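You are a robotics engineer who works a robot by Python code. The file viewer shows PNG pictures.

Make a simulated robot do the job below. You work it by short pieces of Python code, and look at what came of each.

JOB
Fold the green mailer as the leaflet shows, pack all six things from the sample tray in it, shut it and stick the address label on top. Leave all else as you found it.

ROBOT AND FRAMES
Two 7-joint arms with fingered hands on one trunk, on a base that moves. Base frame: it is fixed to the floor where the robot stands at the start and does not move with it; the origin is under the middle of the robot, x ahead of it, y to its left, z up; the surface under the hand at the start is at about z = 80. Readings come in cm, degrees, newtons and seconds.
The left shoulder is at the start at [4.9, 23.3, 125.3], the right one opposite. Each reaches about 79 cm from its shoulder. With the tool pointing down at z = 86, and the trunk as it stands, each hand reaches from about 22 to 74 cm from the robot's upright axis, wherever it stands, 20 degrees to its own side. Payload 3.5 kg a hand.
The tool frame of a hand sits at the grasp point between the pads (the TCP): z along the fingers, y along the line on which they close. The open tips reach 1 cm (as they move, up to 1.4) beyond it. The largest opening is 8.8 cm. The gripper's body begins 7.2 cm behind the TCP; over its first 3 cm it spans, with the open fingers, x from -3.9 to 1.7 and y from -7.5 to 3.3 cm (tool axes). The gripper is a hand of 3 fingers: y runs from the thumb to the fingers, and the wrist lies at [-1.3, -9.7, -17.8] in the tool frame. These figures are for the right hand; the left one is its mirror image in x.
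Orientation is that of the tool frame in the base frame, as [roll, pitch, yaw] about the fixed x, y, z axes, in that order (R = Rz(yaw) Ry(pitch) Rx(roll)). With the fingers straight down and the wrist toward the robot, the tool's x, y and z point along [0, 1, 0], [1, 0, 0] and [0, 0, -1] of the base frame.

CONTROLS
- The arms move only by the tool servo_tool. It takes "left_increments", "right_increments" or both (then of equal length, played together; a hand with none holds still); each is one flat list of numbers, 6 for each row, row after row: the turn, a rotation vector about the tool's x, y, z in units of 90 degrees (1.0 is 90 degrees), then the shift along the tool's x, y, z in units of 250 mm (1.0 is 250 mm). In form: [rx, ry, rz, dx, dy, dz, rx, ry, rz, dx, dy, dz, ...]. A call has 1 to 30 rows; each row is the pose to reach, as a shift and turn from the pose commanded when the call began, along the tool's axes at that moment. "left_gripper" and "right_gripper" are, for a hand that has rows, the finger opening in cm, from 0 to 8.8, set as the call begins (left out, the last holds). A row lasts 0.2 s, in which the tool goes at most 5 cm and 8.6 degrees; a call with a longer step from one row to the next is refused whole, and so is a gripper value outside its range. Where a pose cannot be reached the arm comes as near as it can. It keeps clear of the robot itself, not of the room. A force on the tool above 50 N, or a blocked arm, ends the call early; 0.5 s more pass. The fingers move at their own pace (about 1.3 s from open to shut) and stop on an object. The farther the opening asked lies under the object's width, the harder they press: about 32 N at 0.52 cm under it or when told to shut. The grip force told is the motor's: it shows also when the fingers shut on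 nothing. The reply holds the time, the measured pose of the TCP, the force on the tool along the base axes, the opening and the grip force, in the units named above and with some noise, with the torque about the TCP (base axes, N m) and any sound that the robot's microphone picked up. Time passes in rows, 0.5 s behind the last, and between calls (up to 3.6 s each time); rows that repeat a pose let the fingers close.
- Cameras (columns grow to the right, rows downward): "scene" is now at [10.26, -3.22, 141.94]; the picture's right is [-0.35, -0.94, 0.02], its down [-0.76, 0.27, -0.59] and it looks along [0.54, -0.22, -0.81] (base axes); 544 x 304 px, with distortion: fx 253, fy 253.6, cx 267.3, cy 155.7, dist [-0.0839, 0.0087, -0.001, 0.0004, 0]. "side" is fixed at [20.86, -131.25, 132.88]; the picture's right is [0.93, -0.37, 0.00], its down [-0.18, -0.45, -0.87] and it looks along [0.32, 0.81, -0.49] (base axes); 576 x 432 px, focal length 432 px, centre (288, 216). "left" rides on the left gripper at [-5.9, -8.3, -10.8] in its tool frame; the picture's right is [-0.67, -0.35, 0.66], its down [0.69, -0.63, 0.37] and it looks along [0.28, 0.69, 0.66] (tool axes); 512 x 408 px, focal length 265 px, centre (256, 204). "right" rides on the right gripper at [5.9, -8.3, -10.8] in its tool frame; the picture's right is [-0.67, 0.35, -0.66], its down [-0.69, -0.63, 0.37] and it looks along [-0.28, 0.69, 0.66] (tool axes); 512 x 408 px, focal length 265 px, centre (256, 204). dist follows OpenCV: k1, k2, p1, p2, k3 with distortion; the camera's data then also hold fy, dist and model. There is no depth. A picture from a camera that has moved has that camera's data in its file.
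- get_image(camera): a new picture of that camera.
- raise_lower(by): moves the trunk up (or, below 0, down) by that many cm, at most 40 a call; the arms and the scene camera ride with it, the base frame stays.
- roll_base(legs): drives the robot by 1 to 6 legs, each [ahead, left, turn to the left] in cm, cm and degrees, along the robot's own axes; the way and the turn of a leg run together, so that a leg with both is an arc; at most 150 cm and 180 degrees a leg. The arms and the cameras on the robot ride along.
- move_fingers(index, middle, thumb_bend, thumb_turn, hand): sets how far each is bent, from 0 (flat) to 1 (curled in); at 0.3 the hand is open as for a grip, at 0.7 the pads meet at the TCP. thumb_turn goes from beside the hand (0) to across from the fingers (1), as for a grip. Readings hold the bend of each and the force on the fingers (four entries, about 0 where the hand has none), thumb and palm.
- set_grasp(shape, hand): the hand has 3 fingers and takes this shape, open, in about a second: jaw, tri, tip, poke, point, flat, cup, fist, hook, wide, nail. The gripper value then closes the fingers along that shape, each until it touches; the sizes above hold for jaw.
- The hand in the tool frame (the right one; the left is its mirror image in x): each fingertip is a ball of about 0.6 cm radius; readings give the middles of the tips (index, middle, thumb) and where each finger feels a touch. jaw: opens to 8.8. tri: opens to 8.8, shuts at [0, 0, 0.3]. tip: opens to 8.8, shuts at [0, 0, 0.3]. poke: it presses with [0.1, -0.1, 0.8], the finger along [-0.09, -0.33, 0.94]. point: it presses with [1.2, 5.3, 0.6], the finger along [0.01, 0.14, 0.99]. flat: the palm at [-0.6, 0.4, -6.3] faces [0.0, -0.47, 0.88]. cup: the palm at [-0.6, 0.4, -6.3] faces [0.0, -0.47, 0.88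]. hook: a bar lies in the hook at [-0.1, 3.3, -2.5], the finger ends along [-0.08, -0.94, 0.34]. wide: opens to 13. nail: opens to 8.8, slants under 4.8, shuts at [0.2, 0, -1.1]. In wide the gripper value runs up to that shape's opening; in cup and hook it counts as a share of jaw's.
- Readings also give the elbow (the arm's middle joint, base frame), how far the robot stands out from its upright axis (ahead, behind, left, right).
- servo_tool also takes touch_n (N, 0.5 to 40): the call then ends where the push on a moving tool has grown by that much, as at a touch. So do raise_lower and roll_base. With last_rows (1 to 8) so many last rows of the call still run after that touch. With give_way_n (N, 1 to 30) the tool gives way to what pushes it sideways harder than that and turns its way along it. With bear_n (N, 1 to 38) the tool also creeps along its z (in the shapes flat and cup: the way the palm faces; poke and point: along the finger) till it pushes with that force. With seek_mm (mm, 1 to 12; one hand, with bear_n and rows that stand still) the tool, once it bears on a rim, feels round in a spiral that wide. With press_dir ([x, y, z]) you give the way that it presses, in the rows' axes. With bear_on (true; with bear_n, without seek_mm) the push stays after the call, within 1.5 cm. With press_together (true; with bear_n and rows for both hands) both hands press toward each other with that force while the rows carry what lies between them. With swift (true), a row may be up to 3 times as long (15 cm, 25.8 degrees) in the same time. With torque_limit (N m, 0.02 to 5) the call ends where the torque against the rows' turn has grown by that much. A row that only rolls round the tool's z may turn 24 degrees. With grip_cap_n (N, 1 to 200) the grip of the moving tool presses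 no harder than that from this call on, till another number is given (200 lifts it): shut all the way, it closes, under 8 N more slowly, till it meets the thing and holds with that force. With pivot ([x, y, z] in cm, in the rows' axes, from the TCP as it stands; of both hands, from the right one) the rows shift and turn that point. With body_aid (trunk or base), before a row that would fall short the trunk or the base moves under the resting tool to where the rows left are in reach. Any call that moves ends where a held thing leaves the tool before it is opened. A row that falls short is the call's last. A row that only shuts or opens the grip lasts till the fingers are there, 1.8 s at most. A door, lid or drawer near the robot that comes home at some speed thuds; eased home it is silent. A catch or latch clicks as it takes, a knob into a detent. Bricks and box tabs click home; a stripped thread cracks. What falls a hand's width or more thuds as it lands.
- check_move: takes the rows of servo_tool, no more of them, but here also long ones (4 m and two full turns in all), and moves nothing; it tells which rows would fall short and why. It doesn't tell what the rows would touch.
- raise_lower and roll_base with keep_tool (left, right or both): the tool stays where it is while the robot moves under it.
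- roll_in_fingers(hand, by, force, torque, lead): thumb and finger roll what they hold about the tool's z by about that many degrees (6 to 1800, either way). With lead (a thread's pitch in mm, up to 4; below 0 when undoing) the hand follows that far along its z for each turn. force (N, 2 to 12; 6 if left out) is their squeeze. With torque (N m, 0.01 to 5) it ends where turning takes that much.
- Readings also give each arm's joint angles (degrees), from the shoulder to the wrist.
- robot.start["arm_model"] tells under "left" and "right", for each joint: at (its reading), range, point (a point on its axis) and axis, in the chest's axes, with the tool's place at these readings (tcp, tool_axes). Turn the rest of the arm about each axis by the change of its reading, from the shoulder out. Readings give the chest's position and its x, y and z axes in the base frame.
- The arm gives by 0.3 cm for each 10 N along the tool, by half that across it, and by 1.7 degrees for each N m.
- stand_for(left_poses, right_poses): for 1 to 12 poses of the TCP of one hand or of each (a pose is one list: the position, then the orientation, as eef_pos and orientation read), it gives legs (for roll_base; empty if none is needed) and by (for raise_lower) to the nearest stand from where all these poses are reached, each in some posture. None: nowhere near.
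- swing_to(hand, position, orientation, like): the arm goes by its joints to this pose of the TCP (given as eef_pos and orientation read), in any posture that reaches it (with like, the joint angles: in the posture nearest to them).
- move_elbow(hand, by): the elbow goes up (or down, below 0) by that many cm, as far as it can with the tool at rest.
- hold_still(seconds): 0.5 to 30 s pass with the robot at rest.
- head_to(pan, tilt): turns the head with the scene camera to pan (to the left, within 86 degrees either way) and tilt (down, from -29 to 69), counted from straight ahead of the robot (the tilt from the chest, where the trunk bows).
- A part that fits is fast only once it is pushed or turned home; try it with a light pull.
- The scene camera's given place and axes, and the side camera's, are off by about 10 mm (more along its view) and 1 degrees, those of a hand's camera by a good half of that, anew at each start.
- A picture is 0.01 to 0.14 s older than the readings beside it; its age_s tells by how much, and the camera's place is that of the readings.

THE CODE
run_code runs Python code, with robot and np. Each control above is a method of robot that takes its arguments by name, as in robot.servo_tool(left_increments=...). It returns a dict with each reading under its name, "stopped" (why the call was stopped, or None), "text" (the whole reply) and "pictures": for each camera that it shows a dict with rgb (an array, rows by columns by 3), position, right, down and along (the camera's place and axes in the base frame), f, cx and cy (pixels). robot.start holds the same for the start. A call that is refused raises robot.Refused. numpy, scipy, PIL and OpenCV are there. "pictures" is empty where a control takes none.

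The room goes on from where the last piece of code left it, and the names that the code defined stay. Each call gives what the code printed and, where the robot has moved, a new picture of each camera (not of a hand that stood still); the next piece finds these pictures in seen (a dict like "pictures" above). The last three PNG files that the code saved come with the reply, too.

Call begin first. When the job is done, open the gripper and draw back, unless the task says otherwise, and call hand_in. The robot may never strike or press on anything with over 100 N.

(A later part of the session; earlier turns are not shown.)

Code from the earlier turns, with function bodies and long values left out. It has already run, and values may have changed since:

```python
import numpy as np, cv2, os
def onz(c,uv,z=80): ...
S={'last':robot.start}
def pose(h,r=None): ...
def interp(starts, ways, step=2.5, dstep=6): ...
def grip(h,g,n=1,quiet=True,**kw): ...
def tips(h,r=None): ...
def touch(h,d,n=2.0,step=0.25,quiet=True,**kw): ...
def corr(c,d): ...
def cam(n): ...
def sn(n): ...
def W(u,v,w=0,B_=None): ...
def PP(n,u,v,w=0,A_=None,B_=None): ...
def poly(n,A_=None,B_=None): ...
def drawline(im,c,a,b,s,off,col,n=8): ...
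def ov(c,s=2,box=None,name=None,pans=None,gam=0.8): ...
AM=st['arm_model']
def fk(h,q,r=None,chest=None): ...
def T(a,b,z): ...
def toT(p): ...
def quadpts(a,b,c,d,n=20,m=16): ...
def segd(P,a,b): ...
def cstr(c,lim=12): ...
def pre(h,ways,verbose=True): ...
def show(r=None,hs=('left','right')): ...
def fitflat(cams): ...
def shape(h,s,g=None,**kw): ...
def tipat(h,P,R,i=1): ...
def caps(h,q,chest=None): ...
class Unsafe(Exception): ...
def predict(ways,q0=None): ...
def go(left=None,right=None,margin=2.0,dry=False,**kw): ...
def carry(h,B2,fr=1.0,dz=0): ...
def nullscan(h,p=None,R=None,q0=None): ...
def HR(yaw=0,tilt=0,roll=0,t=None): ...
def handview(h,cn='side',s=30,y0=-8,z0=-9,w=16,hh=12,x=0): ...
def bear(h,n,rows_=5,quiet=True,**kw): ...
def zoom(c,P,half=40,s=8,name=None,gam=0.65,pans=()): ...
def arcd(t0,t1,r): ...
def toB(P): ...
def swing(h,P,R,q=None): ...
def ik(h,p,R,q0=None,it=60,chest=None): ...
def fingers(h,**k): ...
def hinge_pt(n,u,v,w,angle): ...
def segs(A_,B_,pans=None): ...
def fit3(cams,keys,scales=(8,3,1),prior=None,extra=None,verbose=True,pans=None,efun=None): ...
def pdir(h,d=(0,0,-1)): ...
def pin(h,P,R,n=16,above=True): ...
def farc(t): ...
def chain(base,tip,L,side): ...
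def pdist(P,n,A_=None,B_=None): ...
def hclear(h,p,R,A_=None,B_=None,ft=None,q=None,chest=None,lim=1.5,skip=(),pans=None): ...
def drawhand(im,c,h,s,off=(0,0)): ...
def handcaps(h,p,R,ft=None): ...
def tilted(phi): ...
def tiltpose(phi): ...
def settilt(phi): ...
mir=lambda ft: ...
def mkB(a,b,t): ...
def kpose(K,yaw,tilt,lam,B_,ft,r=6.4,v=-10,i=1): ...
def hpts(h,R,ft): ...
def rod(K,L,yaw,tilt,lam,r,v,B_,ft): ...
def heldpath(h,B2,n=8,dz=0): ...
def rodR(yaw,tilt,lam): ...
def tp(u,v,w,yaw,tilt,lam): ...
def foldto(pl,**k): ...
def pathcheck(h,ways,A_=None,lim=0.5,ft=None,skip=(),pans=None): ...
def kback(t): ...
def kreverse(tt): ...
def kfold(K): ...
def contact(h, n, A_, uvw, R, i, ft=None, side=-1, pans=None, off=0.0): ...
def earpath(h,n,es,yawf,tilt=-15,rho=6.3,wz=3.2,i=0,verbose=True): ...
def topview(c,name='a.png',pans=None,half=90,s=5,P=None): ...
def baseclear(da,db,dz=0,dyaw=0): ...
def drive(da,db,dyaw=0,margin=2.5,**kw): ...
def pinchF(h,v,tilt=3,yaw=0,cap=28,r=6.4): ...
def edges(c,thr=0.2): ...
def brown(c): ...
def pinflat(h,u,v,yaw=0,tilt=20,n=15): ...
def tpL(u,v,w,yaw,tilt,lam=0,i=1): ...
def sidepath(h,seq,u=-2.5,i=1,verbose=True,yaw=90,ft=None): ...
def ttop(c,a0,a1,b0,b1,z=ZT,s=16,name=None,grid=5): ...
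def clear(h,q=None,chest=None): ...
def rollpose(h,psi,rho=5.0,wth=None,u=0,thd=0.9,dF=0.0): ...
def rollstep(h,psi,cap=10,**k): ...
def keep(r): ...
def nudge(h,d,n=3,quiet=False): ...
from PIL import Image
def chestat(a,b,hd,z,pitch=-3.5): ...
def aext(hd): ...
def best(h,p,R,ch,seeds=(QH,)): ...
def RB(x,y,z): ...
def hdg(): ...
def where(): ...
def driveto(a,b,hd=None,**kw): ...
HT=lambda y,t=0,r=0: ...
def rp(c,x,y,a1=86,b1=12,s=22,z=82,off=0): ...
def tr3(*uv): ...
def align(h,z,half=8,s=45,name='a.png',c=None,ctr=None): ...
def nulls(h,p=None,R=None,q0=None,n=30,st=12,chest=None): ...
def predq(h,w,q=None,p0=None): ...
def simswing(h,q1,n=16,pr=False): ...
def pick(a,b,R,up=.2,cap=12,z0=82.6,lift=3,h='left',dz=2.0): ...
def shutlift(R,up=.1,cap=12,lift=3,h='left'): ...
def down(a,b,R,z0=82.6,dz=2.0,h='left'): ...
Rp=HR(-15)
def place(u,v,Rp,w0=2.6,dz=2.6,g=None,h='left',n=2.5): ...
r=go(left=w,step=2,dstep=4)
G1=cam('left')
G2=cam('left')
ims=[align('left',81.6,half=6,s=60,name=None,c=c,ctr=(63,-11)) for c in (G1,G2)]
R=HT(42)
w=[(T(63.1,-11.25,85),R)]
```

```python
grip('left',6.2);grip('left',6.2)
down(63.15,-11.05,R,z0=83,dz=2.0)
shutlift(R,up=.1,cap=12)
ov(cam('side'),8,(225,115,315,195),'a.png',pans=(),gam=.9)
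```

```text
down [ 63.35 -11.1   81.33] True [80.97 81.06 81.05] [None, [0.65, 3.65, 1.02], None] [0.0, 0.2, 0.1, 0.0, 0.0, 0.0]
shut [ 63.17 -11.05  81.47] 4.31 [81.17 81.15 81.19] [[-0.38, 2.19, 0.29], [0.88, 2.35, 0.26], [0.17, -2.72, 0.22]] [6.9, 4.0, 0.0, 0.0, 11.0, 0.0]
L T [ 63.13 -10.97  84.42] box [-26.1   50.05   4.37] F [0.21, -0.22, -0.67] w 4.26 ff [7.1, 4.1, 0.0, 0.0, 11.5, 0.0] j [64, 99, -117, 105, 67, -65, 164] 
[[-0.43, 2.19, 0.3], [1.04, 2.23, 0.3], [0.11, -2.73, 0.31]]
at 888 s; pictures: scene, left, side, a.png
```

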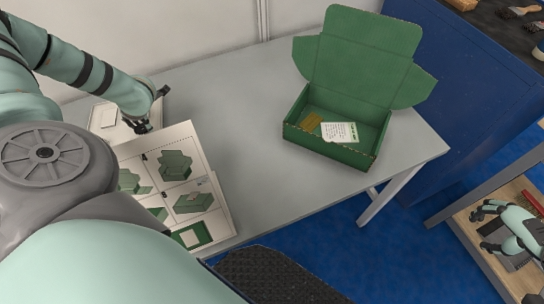

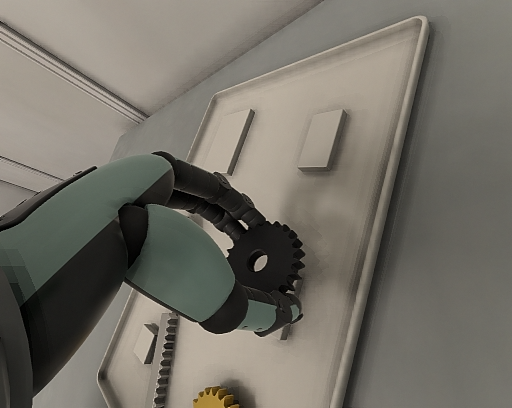

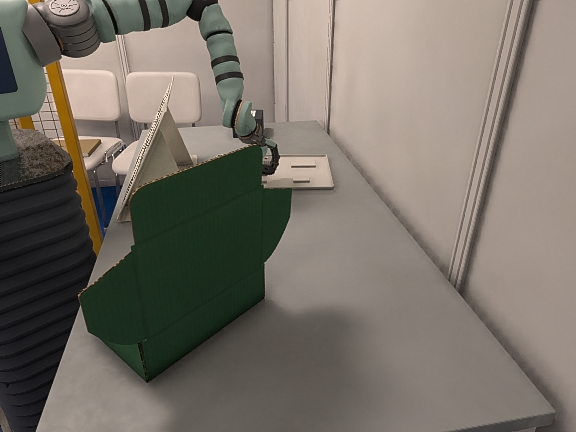

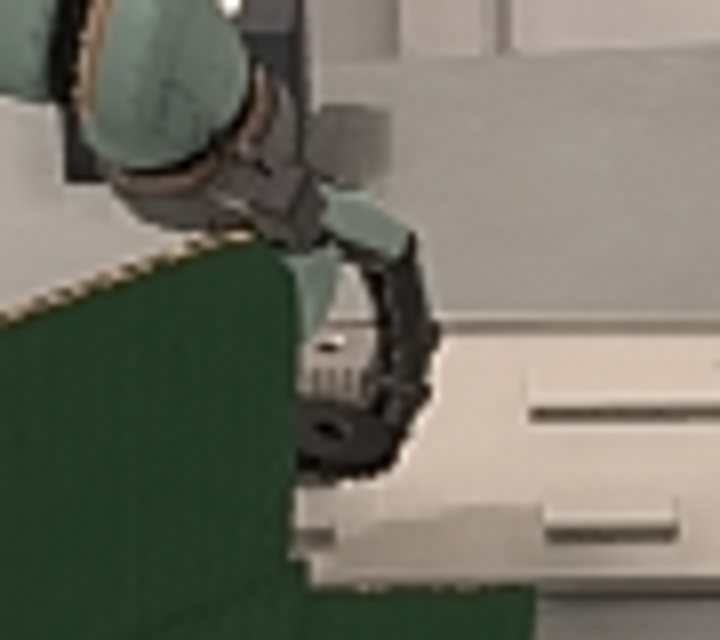

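```python
Rp=HR(-35)
w=[(T(66,-17,88),HT(15)),(T(62,-32,89),HT(-30)),(T(52,-46,97),HT(-60)),(W(0,2,15),Rp),(W(2.0,-4,11),Rp)]
q,em,cl=predq('left',w+[(W(2,-4,1.5),Rp)]); print(q.astype(int),em,cl,pathcheck('left',w+[(W(2,-4,1.8),Rp)],lim=1.2))
if cl>3 and em<1:
    r=go(left=w,step=2,dstep=4); print(r.get('left_touch'))
    if not r['stopped']: place(2.0,-4,Rp,w0=3.2)
```

```text
[  80   32 -110   64   70  -19   53] 0.04977066512411375 7.300103620281303 {'base/idx2': (0.7, '55/55'), 'base/mid2': (0.7, '55/55'), 'base/th2': (0.8, '55/55'), 'K/mid1': (1.2, '55/55'), 'K/mid0': (1.2, '55/55')}
L T [ 39.03 -66.74  90.86] box [ 1.89 -3.88 10.81] F [0.1, 0.1, -1.5] w 4.23 ff [8.0, 4.2, 0.0, 0.0, 12.0, 0.0] j [91, 42, -110, 79, 77, -27, 56] 
[[-0.34, 2.18, 0.33], [0.9, 2.29, 0.29], [-0.01, -2.67, 0.3]]
placed [ 2.15 -4.13  1.78] True [1.44 1.51 1.5 ] [[-0.41, 2.09, 0.27], [0.95, 2.18, 0.32], [0.01, -2.66, 0.29]] [7.2, 5.0, 0.0, 0.0, 12.1, 0.1] leaflet:7.3(upper) table:6.8(palm)
at 903 s; pictures: scene, left, side
```

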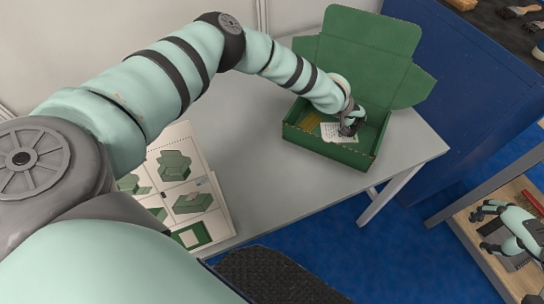

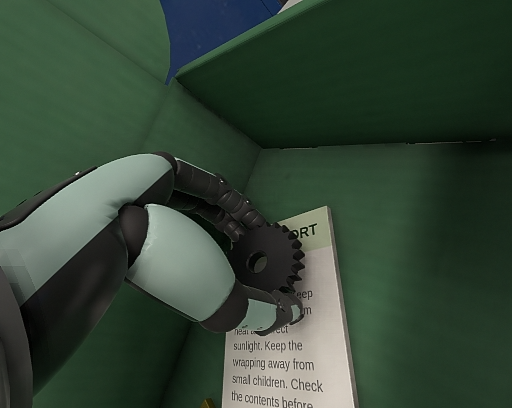

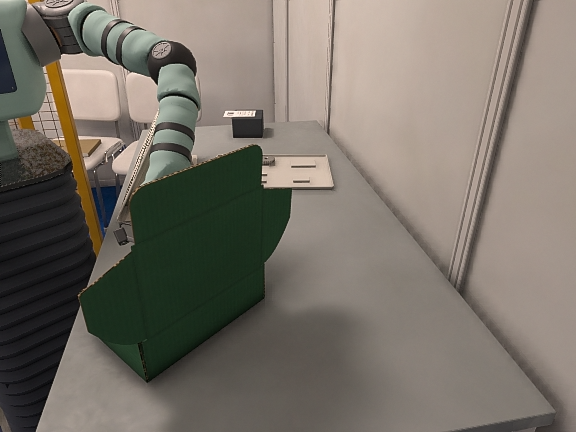

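```python
grip('left',5.8);grip('left',5.8)
w=[(W(1.6,-3.8,11),Rp),(W(0,2,15),Rp),(T(52,-46,97),HT(-60)),(T(62,-32,91),HT(-30)),(T(66,-17,89),HT(10))]
print(pathcheck('left',w,lim=.8)); go(left=w)
for y in (0,15,30,45):
    w=[(T(65,4.1,87),HT(y)),(T(65,4.1,81.5),HT(y))]; q,em,cl=predq('left',w); print(y,q.astype(int),round(em,1),round(cl,1))
```

```text
{}
L T [ 65.75 -16.84  88.96] box [-19.9   48.37   8.91] F [-0.4, 0.0, -0.7] w 5.9 ff [0.0, 0.1, 0.1, 0.1, 0.0, 0.0] j [64, 104, -109, 107, 52, -54, 136] 
0 [-42  97 -26  87 -11 -20 162] 1.8 8.4
15 [-10 103 -64  92   9 -28 167] 0.7 9.5
30 [  39  102 -116   92   27  -32  169] 0.0 10.7
45 [  48  100 -122   91   50  -38  164] 0.0 11.6
at 912 s; pictures: scene, left, side
```

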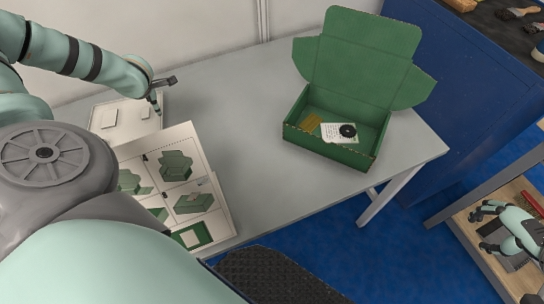

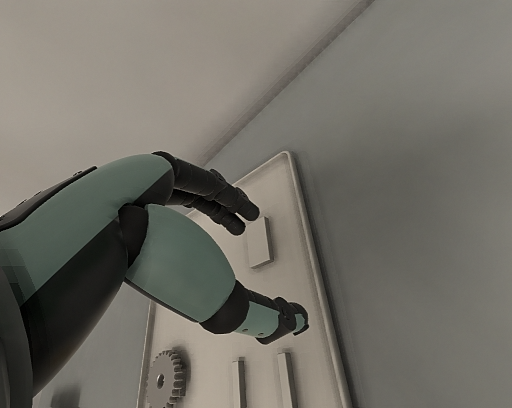

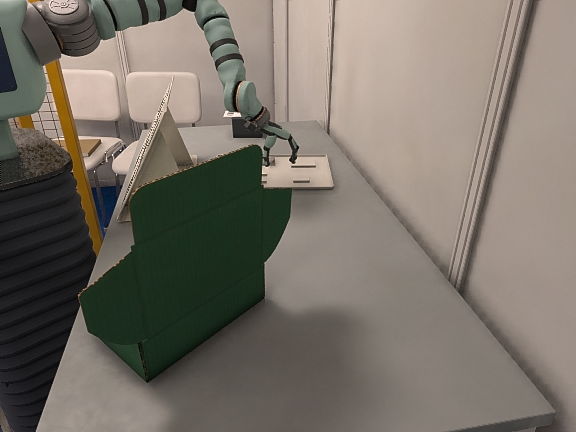

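```python
R=HT(36); w=[(T(65,4.1,87),R),(T(65,4.1,85),R)]; go(left=w,lg=7.0); grip('left',7.0); align('left',82.0,half=6,s=60); print(toT(tips('left')))
```

```text
L T [65.03  4.02 85.08] box [-36.52  60.99   5.03] F [-0.1, -0.3, 0.5] w 7.1 ff [0.0, 0.0, 0.0, 0.1, 0.0, 0.0] j [47, 109, -118, 97, 42, -35, 156] 
[[68.6   6.05 84.73]
 [67.73  7.23 84.89]
 [61.58  1.63 84.88]]
at 915 s; pictures: scene, left, side, a.png
```

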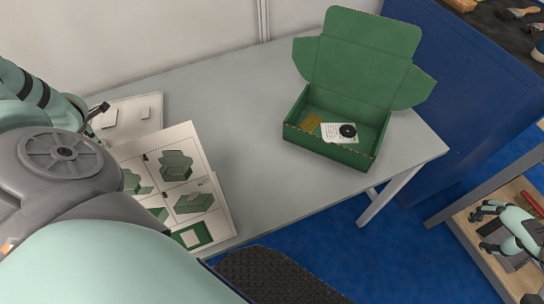

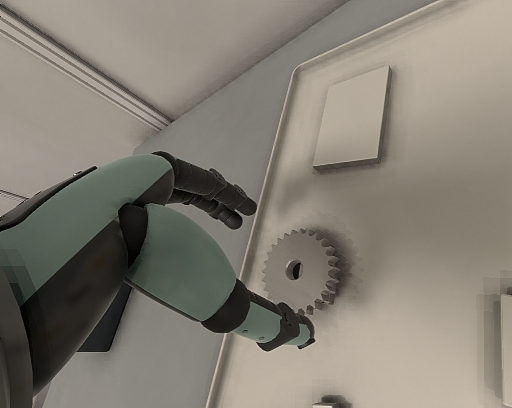

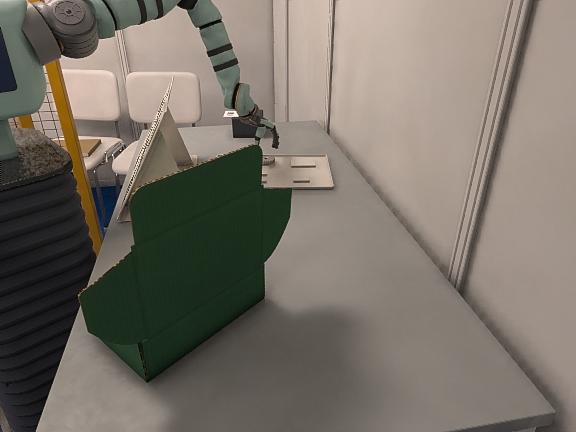

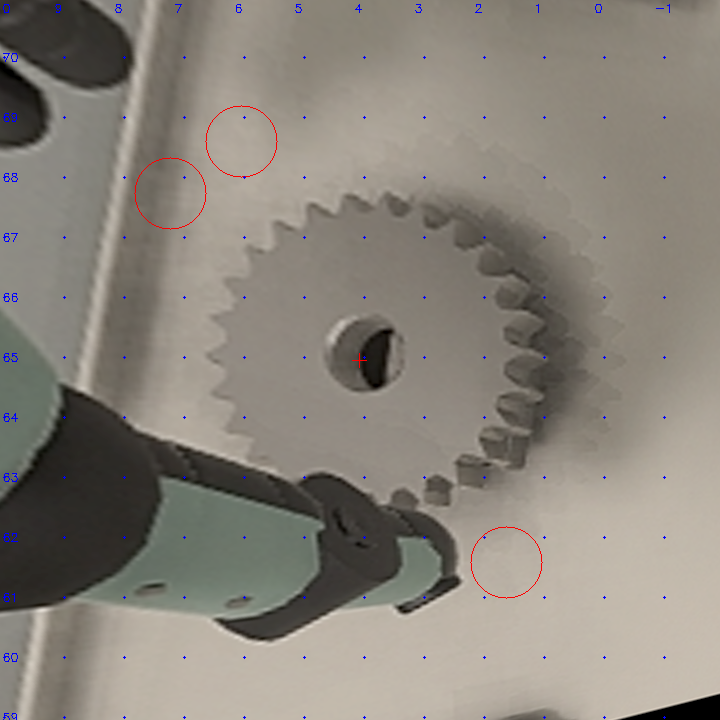

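```python
down(65.05,4.0,R,z0=83.2,dz=1.55)
shutlift(R,up=0,cap=15)
Rp=HR(-35)
w=[(T(65,0,87),R),(T(66,-17,88),HT(15)),(T(62,-32,89),HT(-30)),(T(52,-46,97),HT(-60)),(W(0,3,15),Rp),(W(-1,1.3,11),Rp)]
q,em,cl=predq('left',w+[(W(-1,1.3,1.5),Rp)]); print(q.astype(int),em,cl,pathcheck('left',w+[(W(-1,1.3,1.8),Rp)],lim=1.2))
```

```text
down [65.24  3.95 81.65] False [81.24 81.4  81.31] None [0.0, 0.0, 0.0, 0.0, 0.0, 0.0]
shut [65.13  3.99 81.68] 4.67 [81.24 81.24 81.34] [[-0.52, 2.5, 0.4], [0.86, 2.52, 0.41], [0.01, -2.81, 0.38]] [9.0, 5.4, 0.0, 0.0, 14.0, 0.0]
L T [65.01  3.9  84.53] box [-36.44  60.9    4.48] F [-0.04, 0.0, -1.03] w 4.68 ff [9.1, 5.9, 0.1, 0.1, 14.8, 0.1] j [45, 108, -117, 96, 41, -35, 158] 
[[-0.49, 2.53, 0.43], [0.79, 2.54, 0.22], [-0.07, -2.8, 0.27]]
[  72   45 -100   78   57  -26   58] 0.049752851163132175 5.89376389164705 {'base/idx2': (0.6, '62/62'), 'base/mid2': (0.7, '62/62'), 'base/th2': (0.7, '62/62')}
at 922 s; pictures: scene, left, side
```

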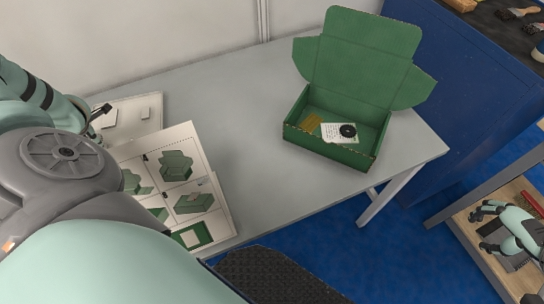

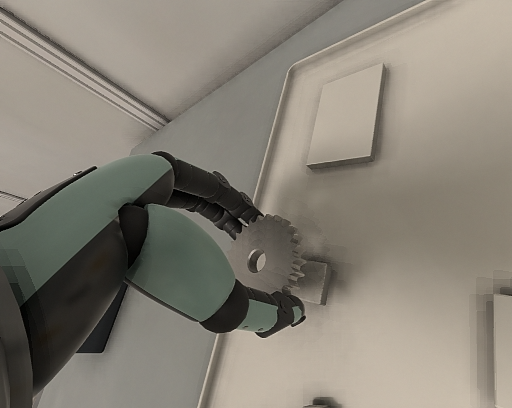

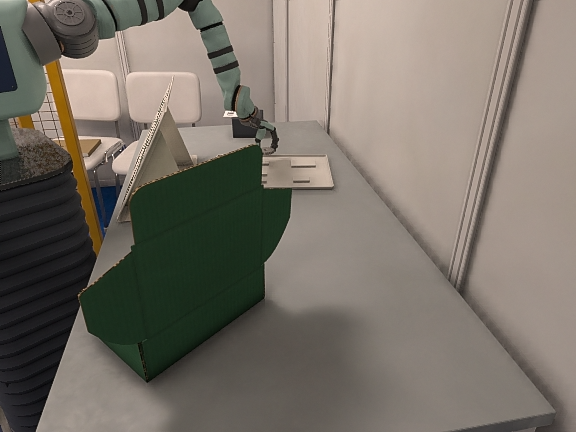

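```python
Rp=HR(-15)
w=[(T(65,0,87),R),(T(66,-17,88),HT(15)),(T(62,-32,89),HT(-30)),(T(52,-46,97),HT(-60)),(W(0,3,15),Rp),(W(-.6,1.4,11),Rp)]
print(pathcheck('left',w+[(W(-.6,1.4,1.8),Rp)],lim=1.2))
r=go(left=w,step=2,dstep=4); print(r.get('left_touch'))
if not r['stopped']:
    r=place(-.6,1.4,Rp,w0=3.2)
    if r and r['stopped']:
        grip('left',6.2);grip('left',6.2)
        w=[(W(-.6,1.4,11),Rp),(W(-2,3,16),HR(-35))]; go(left=w); ov(cam('left'),2,None,'a.png',pans=())
```

```text
{'base/idx2': (0.6, '62/62'), 'base/mid2': (0.7, '62/62'), 'base/th2': (0.7, '62/62')}
L T [ 41.73 -61.5   91.22] box [-0.47  1.53 11.17] F [0.5, -0.7, -1.2] w 4.44 ff [8.7, 5.9, 0.1, 0.0, 13.9, 0.0] j [83, 52, -98, 94, 61, -51, 90] 
[[-0.48, 2.51, 0.28], [0.76, 2.47, 0.34], [-0.04, -2.72, 0.22]]
placed [-0.76  1.31  1.73] True [1.4  1.41 1.68] [[-0.46, 2.53, 0.42], [0.83, 2.51, 0.42], [-0.03, -2.77, 0.16]] [9.2, 6.4, 0.0, 0.1, 14.6, 0.0] leaflet:5.6(upper) table:6.8(palm)
L T [ 42.01 -59.52  96.06] box [-1.83  3.   16.01] F [0.6, -1.2, -0.3] w 6.13 ff [0.0, 0.0, 0.0, 0.0, 0.0, 0.1] j [89, 62, -100, 99, 75, -36, 54]
at 941 s; pictures: scene, left, side, a.png
```

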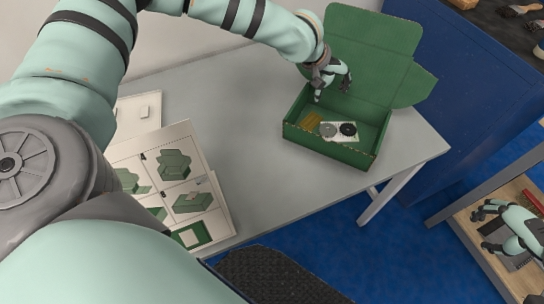

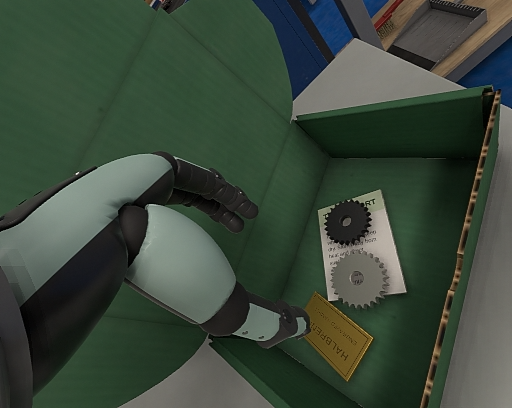

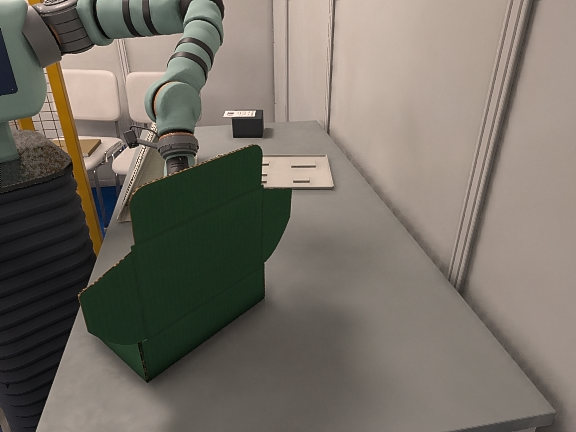

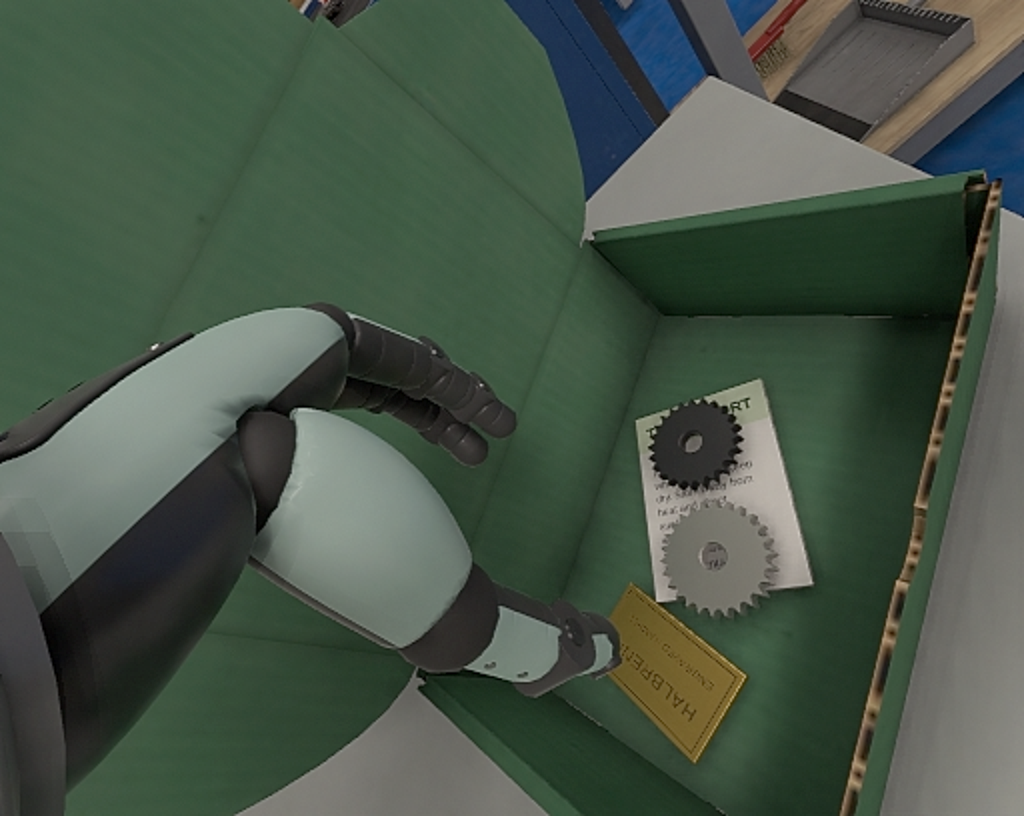

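```python
def simpath(h,q,w,chest=None):
    _,p0,R0,_=fk(h,q,chest=chest)
    path=interp({h:(p0,R0)},{h:[(np.array(p,float),R) for p,R in w]},2,6)[h]; em=0; cl=99; j6=99; jm=99; rg=np.array(AM[h]['range'])
    for p,R in path:
        q,e=ik(h,p,R,q,chest=chest); em=max(em,e); cl=min(cl,clear(h,q,chest)['leaflet'][0]); j6=min(j6,abs(q[5])); jm=min(jm,np.minimum(q-rg[:,0],rg[:,1]-q).min())
    return q,round(em,1),round(cl,1),int(j6),int(jm)
q0=np.array(S['last']['left_joint angles']); q1,*o=simpath('left',q0,[(T(52,-44,112),HT(-70))]); print(q1.astype(int),o)
for st in [(-2.2,-22.7,-57.6,122),(-2.2,-10,-57.6,122),(-2.2,0,-57.6,122),(-2.2,-10,-45,122),(-2.2,0,-45,122),(-2.2,-5,-30,122),(-2.2,5,-30,122)]:
    ch=chestat(*st); print(st,toT(fk('left',q1,chest=ch)[1]).round(0))
    for n,P,ys in (('gold',(52.9,-7),(-60,-80,-100)),('rack',(52.5,1),(-79,))):
        for y in ys:
            q,*o=simpath('left',q1,[(T(P[0]+4,P[1]-6,102),HT(y)),(T(*P,90),HT(y)),(T(*P,81),HT(y))],ch); print('   ',n,y,q.astype(int),o)
```

```text
[ 105   99 -100  115  103  -55   43] [np.float64(0.0), 13.7, 37, 28]
(-2.2, -22.7, -57.6, 122) [ 52. -44. 113.]
    gold -60 [  57  102 -144  104   79   45  -11] [np.float64(5.0), 3.6, 1, 2]
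    gold -80 [  79  122 -142  113  157   -9  -86] [np.float64(7.9), 5.5, 9, 2]
    gold -100 [  83  121 -144  109  160  -24 -100] [np.float64(7.9), 7.6, 24, 2]
    rack -79 [  79  134 -142  109  157  -22  -89] [np.float64(9.7), 4.6, 22, 2]
(-2.2, -10, -57.6, 122) [ 52. -32. 113.]
    gold -60 [  71   95 -143  112  -47  -34  164] [np.float64(0.0), 3.8, 11, 2]
    gold -80 [  67   97 -136  105   76   26   -8] [np.float64(2.4), 5.8, 2, 2]
    gold -100 [-19  89 -26  97 154 -27 -86] [np.float64(3.1), 8.0, 19, 2]
    rack -79 [  82  116 -144  115  157   -2  -84] [np.float64(6.8), 5.2, 2, 2]
(-2.2, 0, -57.6, 122) [ 52. -22. 113.]
    gold -60 [  54   90 -108  112   -7  -28  124] [np.float64(0.0), 3.8, 25, 20]
    gold -80 [ 26  91 -73 105  27  -6  55] [np.float64(0.0), 5.8, 5, 26]
    gold -100 [ 35  90 -81  98 161 -16 -87] [np.float64(0.0), 8.6, 16, 2]
    rack -79 [  71   94 -140  107   86   26  -15] [np.float64(1.0), 5.2, 2, 2]
(-2.2, -10, -45, 122) [ 56. -19. 113.]
    gold -60 [ 42  89 -90 108   0 -16  96] [np.float64(0.0), 3.8, 15, 23]
    gold -80 [ 41  89 -87 101 145  -5 -69] [np.float64(0.0), 5.8, 5, 18]
    gold -100 [ 43  86 -88  93 161 -26 -90] [np.float64(0.0), 8.5, 26, 2]
    rack -79 [ -5  90 -38 100 142 -17 -70] [np.float64(0.8), 4.5, 16, 4]
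(-2.2, 0, -45, 122) [ 56.  -9. 113.]
    gold -60 [ 54  77 -94 104  24 -26  85] [np.float64(0.0), 3.8, 26, 27]
    gold -80 [ 58  77 -99  97  64  -7  21] [np.float64(0.0), 5.8, 7, 29]
    gold -100 [ 53  75 -89  89 140 -23 -63] [np.float64(0.0), 7.9, 23, 21]
    rack -79 [ 49  87 -96 102 114  -1 -36] [np.float64(0.0), 5.2, 1, 28]
(-2.2, -5, -30, 122) [ 56.   1. 113.]
    gold -60 [ 61  64 -95  95  45 -22  56] [np.float64(0.0), 3.8, 22, 29]
    gold -80 [ 62  63 -95  88 109 -17 -24] [np.float64(0.0), 5.1, 17, 29]
    gold -100 [ 58  60 -85  78 136 -38 -60] [np.float64(0.0), 4.5, 38, 19]
    rack -79 [ 55  74 -92  92 125 -16 -46] [np.float64(0.0), 5.2, 16, 29]
(-2.2, 5, -30, 122) [ 56.  11. 113.]
    gold -60 [ 69  49 -98  84  51 -27  61] [np.float64(0.0), 3.8, 27, 29]
    gold -80 [ 68  48 -96  77 100 -20  -8] [np.float64(0.0), 5.6, 20, 29]
    gold -100 [ 62  45 -83  66 129 -40 -49] [np.float64(0.0), 4.8, 40, 23]
    rack -79 [ 65  61 -98  88 100 -15 -13] [np.float64(0.0), 5.2, 15, 29]
at 941 s; pictures: none, as the robot has not moved
```

```python
w=[(W(-4,8,22),HR(-25)),(T(52,-44,112),HT(-70))]; print(pathcheck('left',w,lim=1.5)); go(left=w,quiet=True)
driveto(-5,-5,-30); driveto(-2.8,-5,touch_n=8); show()
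R=HT(-80); w=[(T(57,-7,104),R),(T(53.5,-7,92),R),(T(52.9,-7,85.5),R)]
print(go(left=w,dry=True)); go(left=w,lg=6.2); align('left',82.0,half=8,s=50); print(toT(tips('left')))
```

```text
{}
robot [-5.   -4.88  0.  ] -29.9 None
robot [-3.06 -4.9   0.  ] -30.299999999999997 None
L T [ 55.19   1.49 111.86] box [-40.78  51.77  31.81] F [0.3, -0.6, -0.3] w 6.13 ff [0.0, 0.0, 0.1, 0.0, 0.1, 0.1] j [105, 100, -99, 115, 104, -55, 43] 
R T [ 20.3  -40.58  98.82] box [-30.23  -1.85  18.77] F [-0.3, 0.1, 0.0] w 3.03 ff [0.0, 0.0, 0.0, 0.0, 0.0, 0.1] j [11, 11, 7, 137, 84, -127, 30] 
DRY left ikerr 0.0 [ 70  67 -98  91 113 -19 -23] leaflet:5.7(cam) table:10.3(palm) mutual 36.8
[]
L T [52.89 -6.88 85.5 ] box [-35.74  44.69   5.45] F [0.1, 0.0, 0.6] w 6.13 ff [0.0, 0.1, 0.0, 0.1, 0.0, 0.1] j [71, 69, -99, 93, 113, -19, -23] leaflet:6.5(fore2)
[[ 53.08 -10.65  85.21]
 [ 54.41 -10.39  85.16]
 [ 52.2   -3.15  85.33]]
at 952 s; pictures: scene, right, left, side, a.png
```

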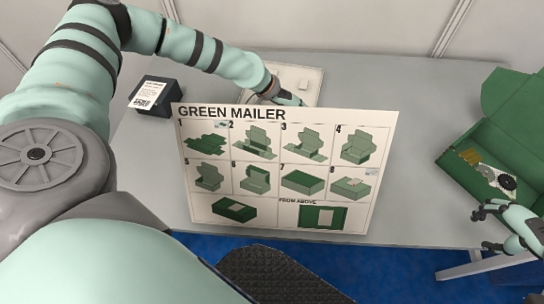

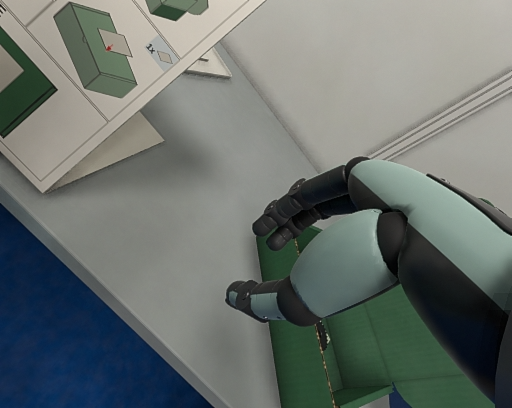

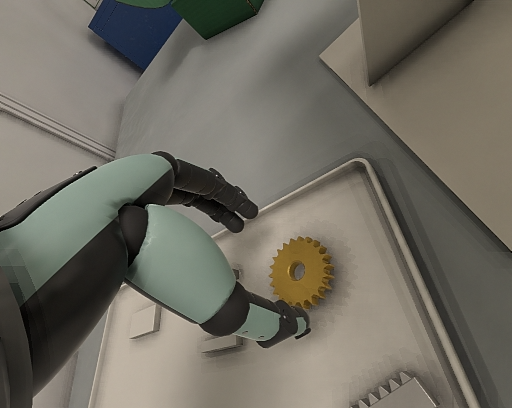

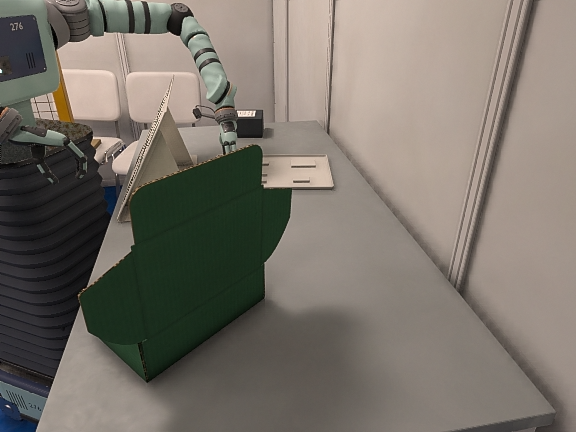

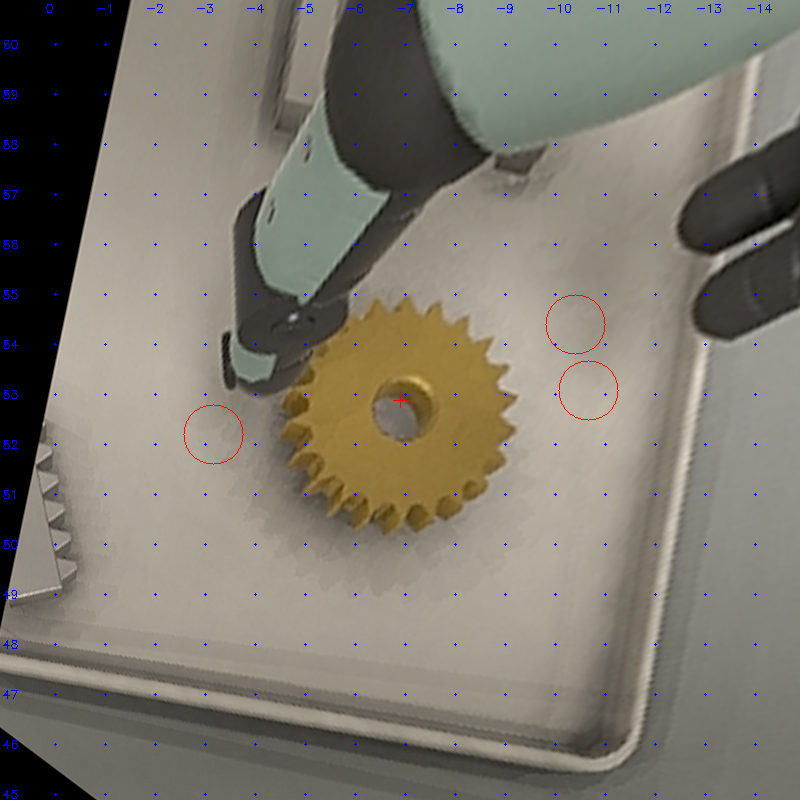

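```python
down(52.8,-7.1,R,z0=83.2,dz=1.55); print(cstr(clear('left'),9))
shutlift(R,up=0,cap=14)
w=[(T(55,-6,90),R),(T(58,-3,96),R)]; print(go(left=w,dry=True)); r=go(left=w,step=2); print(r.get('left_touch'))
V4=cam('left'); ttop(V4,44,62,-6,12,z=81.1,s=45,name='a.png',grid=1)
print(baseclear(0,-30))
```

```text
down [52.85 -7.03 81.48] False [81.19 81.15 81.31] None [0.1, 0.0, 0.0, 0.0, 0.1, 0.0]
leaflet:4.9(fore) table:6.7(palm)
shut [52.87 -7.04 81.49] 4.0 [81.22 81.14 81.18] [[-0.39, 2.32, 0.28], [0.9, 2.16, 0.36], [0.08, -2.26, 0.26]] [8.4, 4.9, 0.1, 0.0, 12.6, 0.1]
L T [52.97 -7.14 84.63] box [-35.49  44.6    4.58] F [-0.36, 0.18, -0.79] w 3.91 ff [8.3, 4.9, 0.1, 0.1, 13.0, 0.0] j [68, 67, -96, 91, 113, -20, -24] leaflet:6.1(fore2)
[[-0.42, 2.17, 0.27], [0.89, 2.28, 0.44], [0.14, -2.3, 0.36]]
DRY left ikerr 0.0 [ 73  78 -87  90 132 -40 -30] leaflet:7.4(fore2) mutual 37.1
[]
L T [57.88 -2.95 96.03] box [-35.64  51.05  15.98] F [1.4, 0.0, -1.4] w 3.91 ff [8.2, 5.0, 0.0, 0.1, 13.0, 0.1] j [72, 79, -86, 91, 131, -40, -30] 
[[-0.34, 2.23, 0.29], [0.9, 2.21, 0.37], [0.03, -2.24, 0.25]]
{}
at 962 s; pictures: scene, left, side, a.png
```

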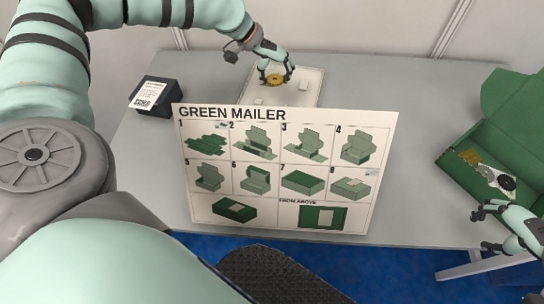

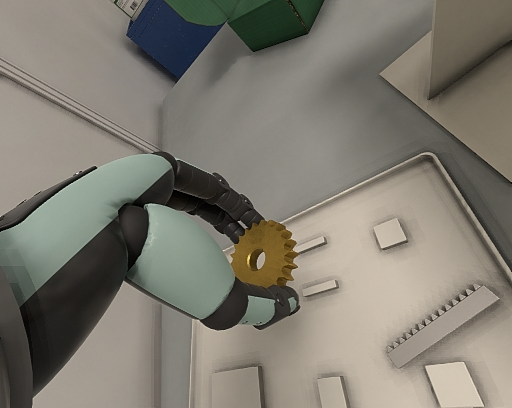

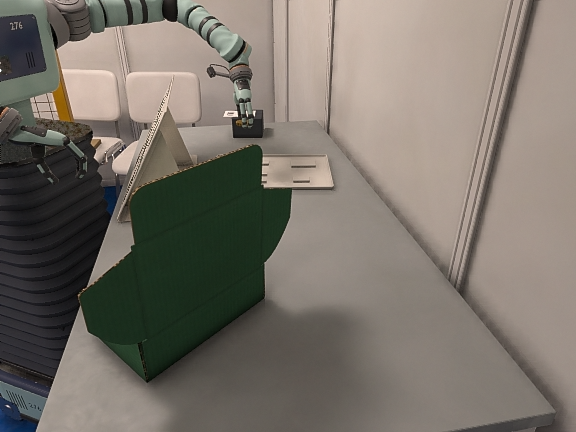

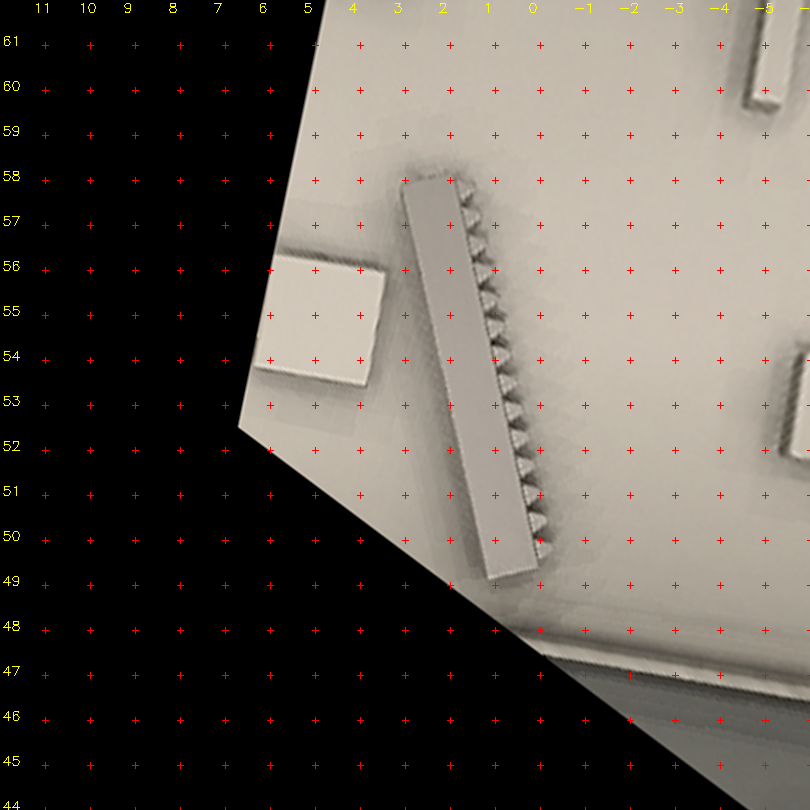

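```python
driveto(-3.5,-35); show(); print(S['last'].get('left_touch'))
Rp=HR(-22)
w=[(T(52,-46,97),HT(-75)),(W(.8,7,14),Rp)]
q,em,cl=predq('left',w+[(W(1,7.2,1.8),Rp)]); print(q.astype(int),em,cl,pathcheck('left',w+[(W(1,7.2,1.8),Rp)],lim=1.2))
if cl>3 and em<1:
    r=go(left=w,step=2,dstep=4); print(r.get('left_touch')); ov(cam('left'),2,None,'a.png')
```

```text
robot [ -3.63 -35.08   0.  ] -30.0 None
L T [ 57.24 -33.28  95.96] box [-12.54  31.39  15.91] F [0.0, -0.7, -0.7] w 3.86 ff [8.4, 5.6, 0.0, 0.0, 13.5, 0.0] j [72, 79, -86, 91, 131, -40, -30] 
R T [ 19.61 -70.87  98.84] box [ -7.18 -21.53  18.79] F [0.4, 0.0, 0.4] w 3.03 ff [0.1, 0.1, 0.0, 0.0, 0.0, 0.0] j [11, 11, 7, 138, 84, -127, 30] 
[[-0.39, 2.22, 0.25], [0.77, 2.18, 0.35], [0.12, -2.29, 0.26]]
[  79   30 -104   69   72  -22   40] 0.04980053917961413 4.170682640544022 {'base/idx2': (0.7, '29/29'), 'base/mid2': (0.6, '29/29'), 'base/th2': (0.8, '29/29')}
L T [ 46.88 -59.04  94.06] box [ 0.88  7.07 14.01] F [0.1, -0.9, -0.8] w 3.86 ff [8.2, 5.5, 0.0, 0.1, 13.1, 0.0] j [91, 42, -101, 86, 82, -33, 43] 
[[-0.4, 2.16, 0.25], [0.91, 2.23, 0.31], [0.0, -2.36, 0.35]]
at 968 s; pictures: scene, right, left, side, a.png
```

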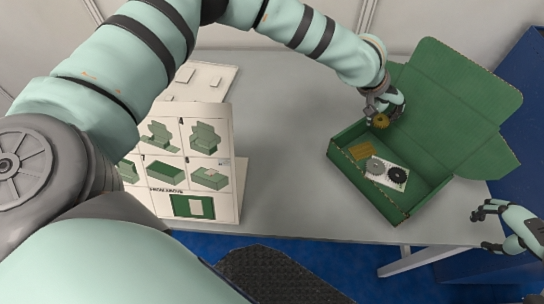

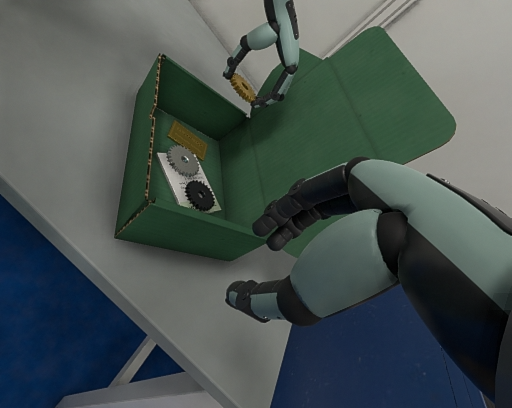

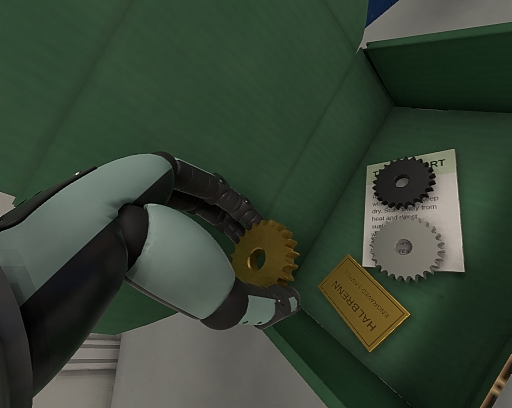

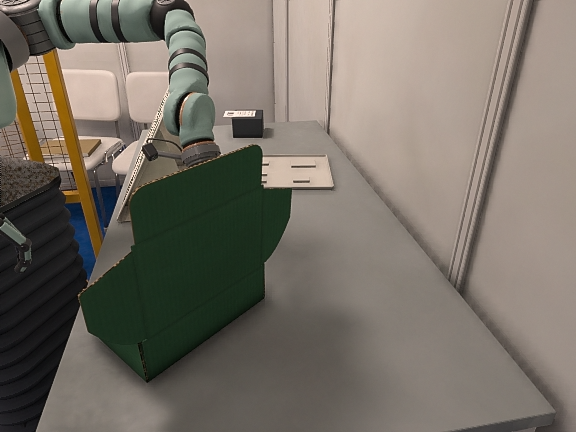

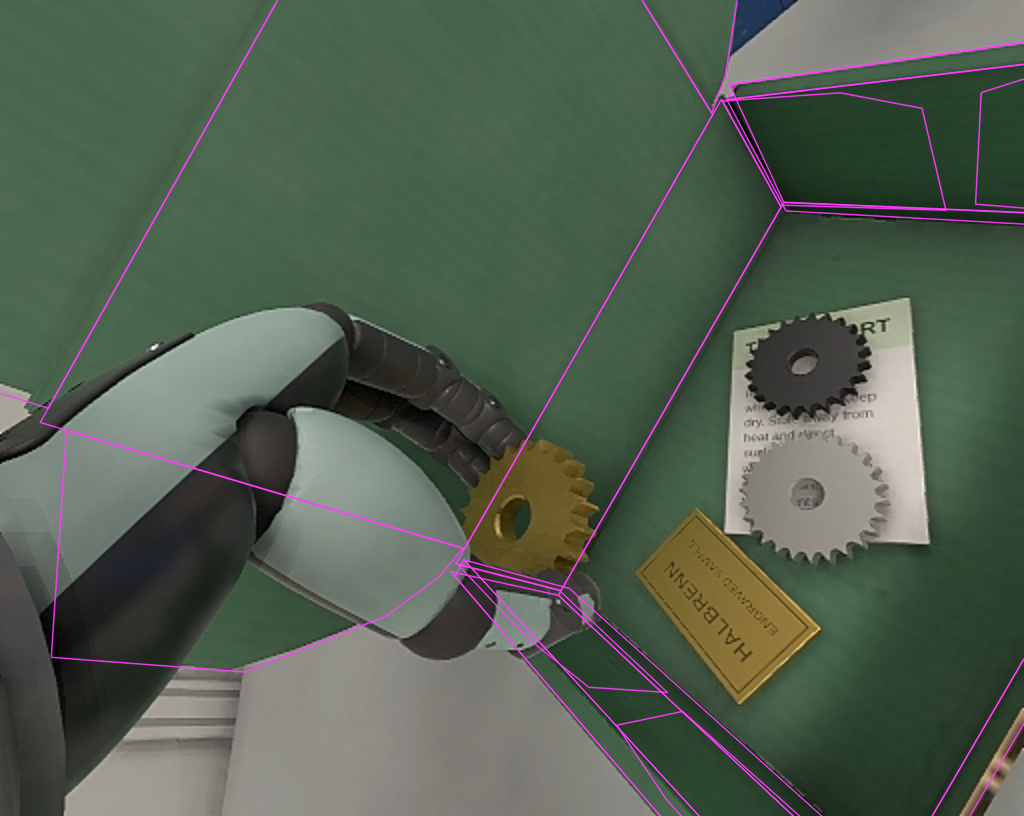

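```python
c=sn('left'); pc=np.array([toB(onz(c,np.array(u)/2,80.6)) for u in [(700,510),(636,573),(741,702),(821,627)]]); print(pc.round(1),pc.mean(0))
u,v=pc.mean(0)[:2]
r=place(u,min(v,7.3)-.2,Rp,w0=3.2)
if r and r['stopped']:
    grip('left',5.4);grip('left',5.4)
    w=[(W(u,7,14),Rp),(T(52,-46,97),HT(-75)),(T(57.3,-33.3,96),HT(-79))]; print(pathcheck('left',w,lim=.5)); go(left=w,quiet=True)
    shape('left','jaw',2.6)
    driveto(-3.0,-3); show(hs=('left',))
    R=HT(-78); w=[(T(54.5,1.3,91),R),(T(53.0,1.2,84.5),R)]; print(go(left=w,dry=True)); go(left=w); align('left',81.2,half=6,s=60); print(toT(tips('left')))
```

```text
[[ 3.2  4.5  0.5]
 [ 4.5  8.8  0.5]
 [-2.2 10.4  0.5]
 [-3.3  6.1  0.5]] [0.55 7.49 0.55]
placed [0.55 7.09 1.71] True [1.34 1.4  1.38] [[-0.46, 2.24, 0.24], [0.79, 2.19, 0.28], [0.0, -2.22, 0.33]] [8.7, 5.0, 0.0, 0.0, 13.1, 0.0] leaflet:3.9(fore) table:7.0(palm)
{}
robot [-1.96 -3.02  0.  ] -30.4 None
L T [58.18 -0.95 96.07] box [-36.99  52.54  16.02] F [-0.5, -0.1, -0.3] w 2.74 ff [0.0, 0.0, 0.0, 0.0, 0.0, 0.1] j [73, 80, -87, 92, 129, -38, -28] 
DRY left ikerr 0.0 [ 61  75 -92  95 115 -19 -31] leaflet:6.2(fore2) table:9.3(palm) mutual 37.1
[]
L T [53.05  1.14 84.49] box [-41.85  49.89   4.44] F [-0.2, -0.5, 0.6] w 2.74 ff [0.0, 0.0, 0.0, 0.0, 0.1, 0.0] j [61, 76, -92, 96, 116, -18, -31] leaflet:6.2(fore2)
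[[52.96 -0.8  84.15]
 [54.31 -0.54 84.17]
 [52.62  3.1  84.3 ]]
at 987 s; pictures: scene, right, left, side, a.png
```

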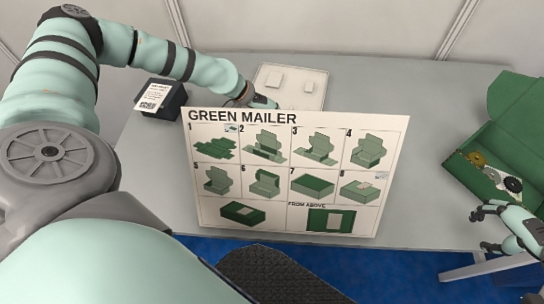

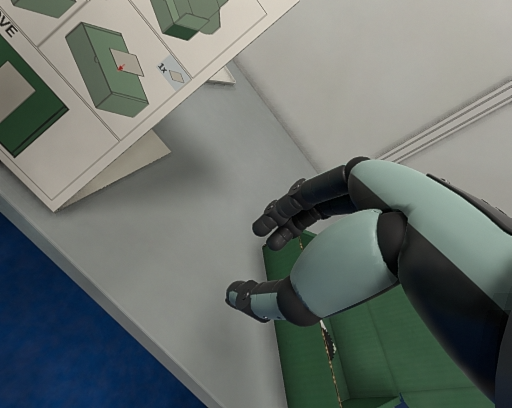

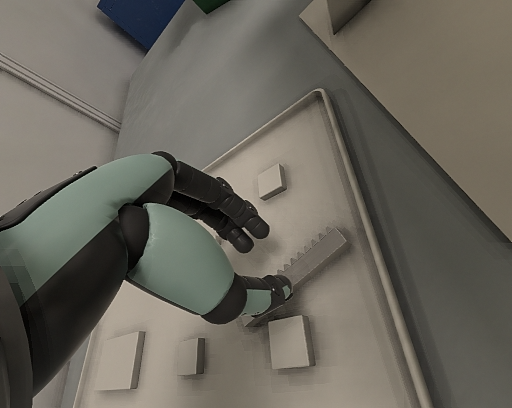

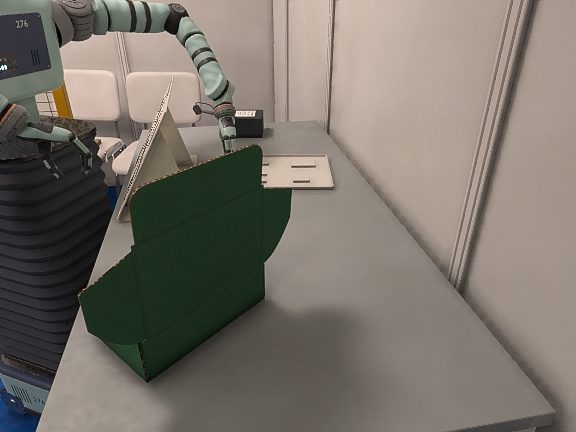

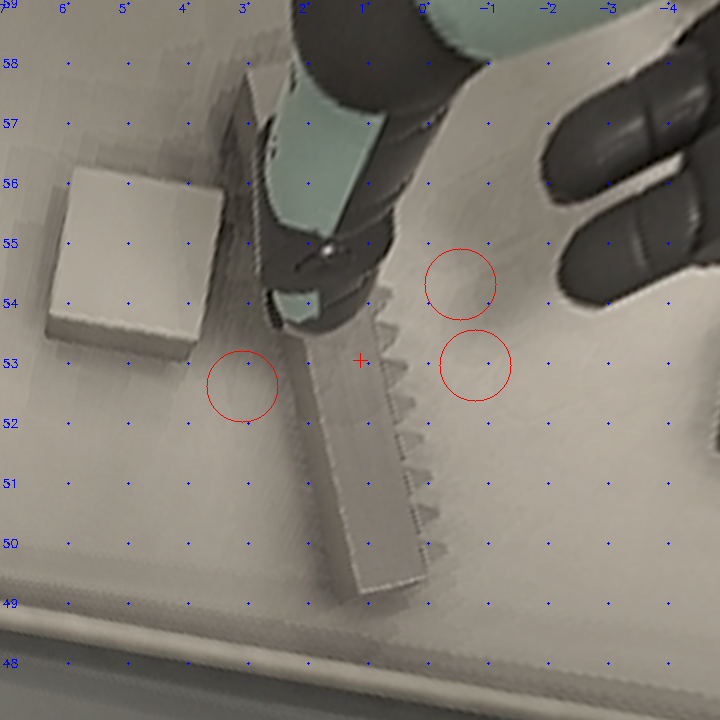

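```python
down(53.0,1.2,R,z0=82.8,dz=2.0); print(cstr(clear('left'),9))
shutlift(R,up=.1,cap=12)
ov(cam('left'),3,(150,130,420,400),'a.png',pans=())
```

```text
down [52.94  1.47 81.32] True [80.98 81.   81.13] None [0.1, 0.1, 0.0, 0.1, 0.0, 0.0]
leaflet:5.9(fore2) table:6.3(palm)
shut [53.    1.39 81.56] 1.16 [81.29 81.23 81.34] [[-0.59, 0.51, 0.42], [0.88, 0.61, 0.47], [-0.02, -1.0, 0.42]] [6.4, 4.2, 0.0, 0.1, 10.2, 0.1]
L T [53.    1.41 84.5 ] box [-42.1   50.02   4.45] F [-0.06, -0.15, -0.59] w 0.83 ff [4.5, 3.7, 0.0, 0.0, 10.1, 0.1] j [59, 76, -90, 96, 116, -20, -32] leaflet:6.2(fore2)
[[-0.56, 0.15, 0.2], [1.11, 0.44, 0.53], [0.38, -1.09, 0.8]]
at 995 s; pictures: scene, left, side, a.png
```

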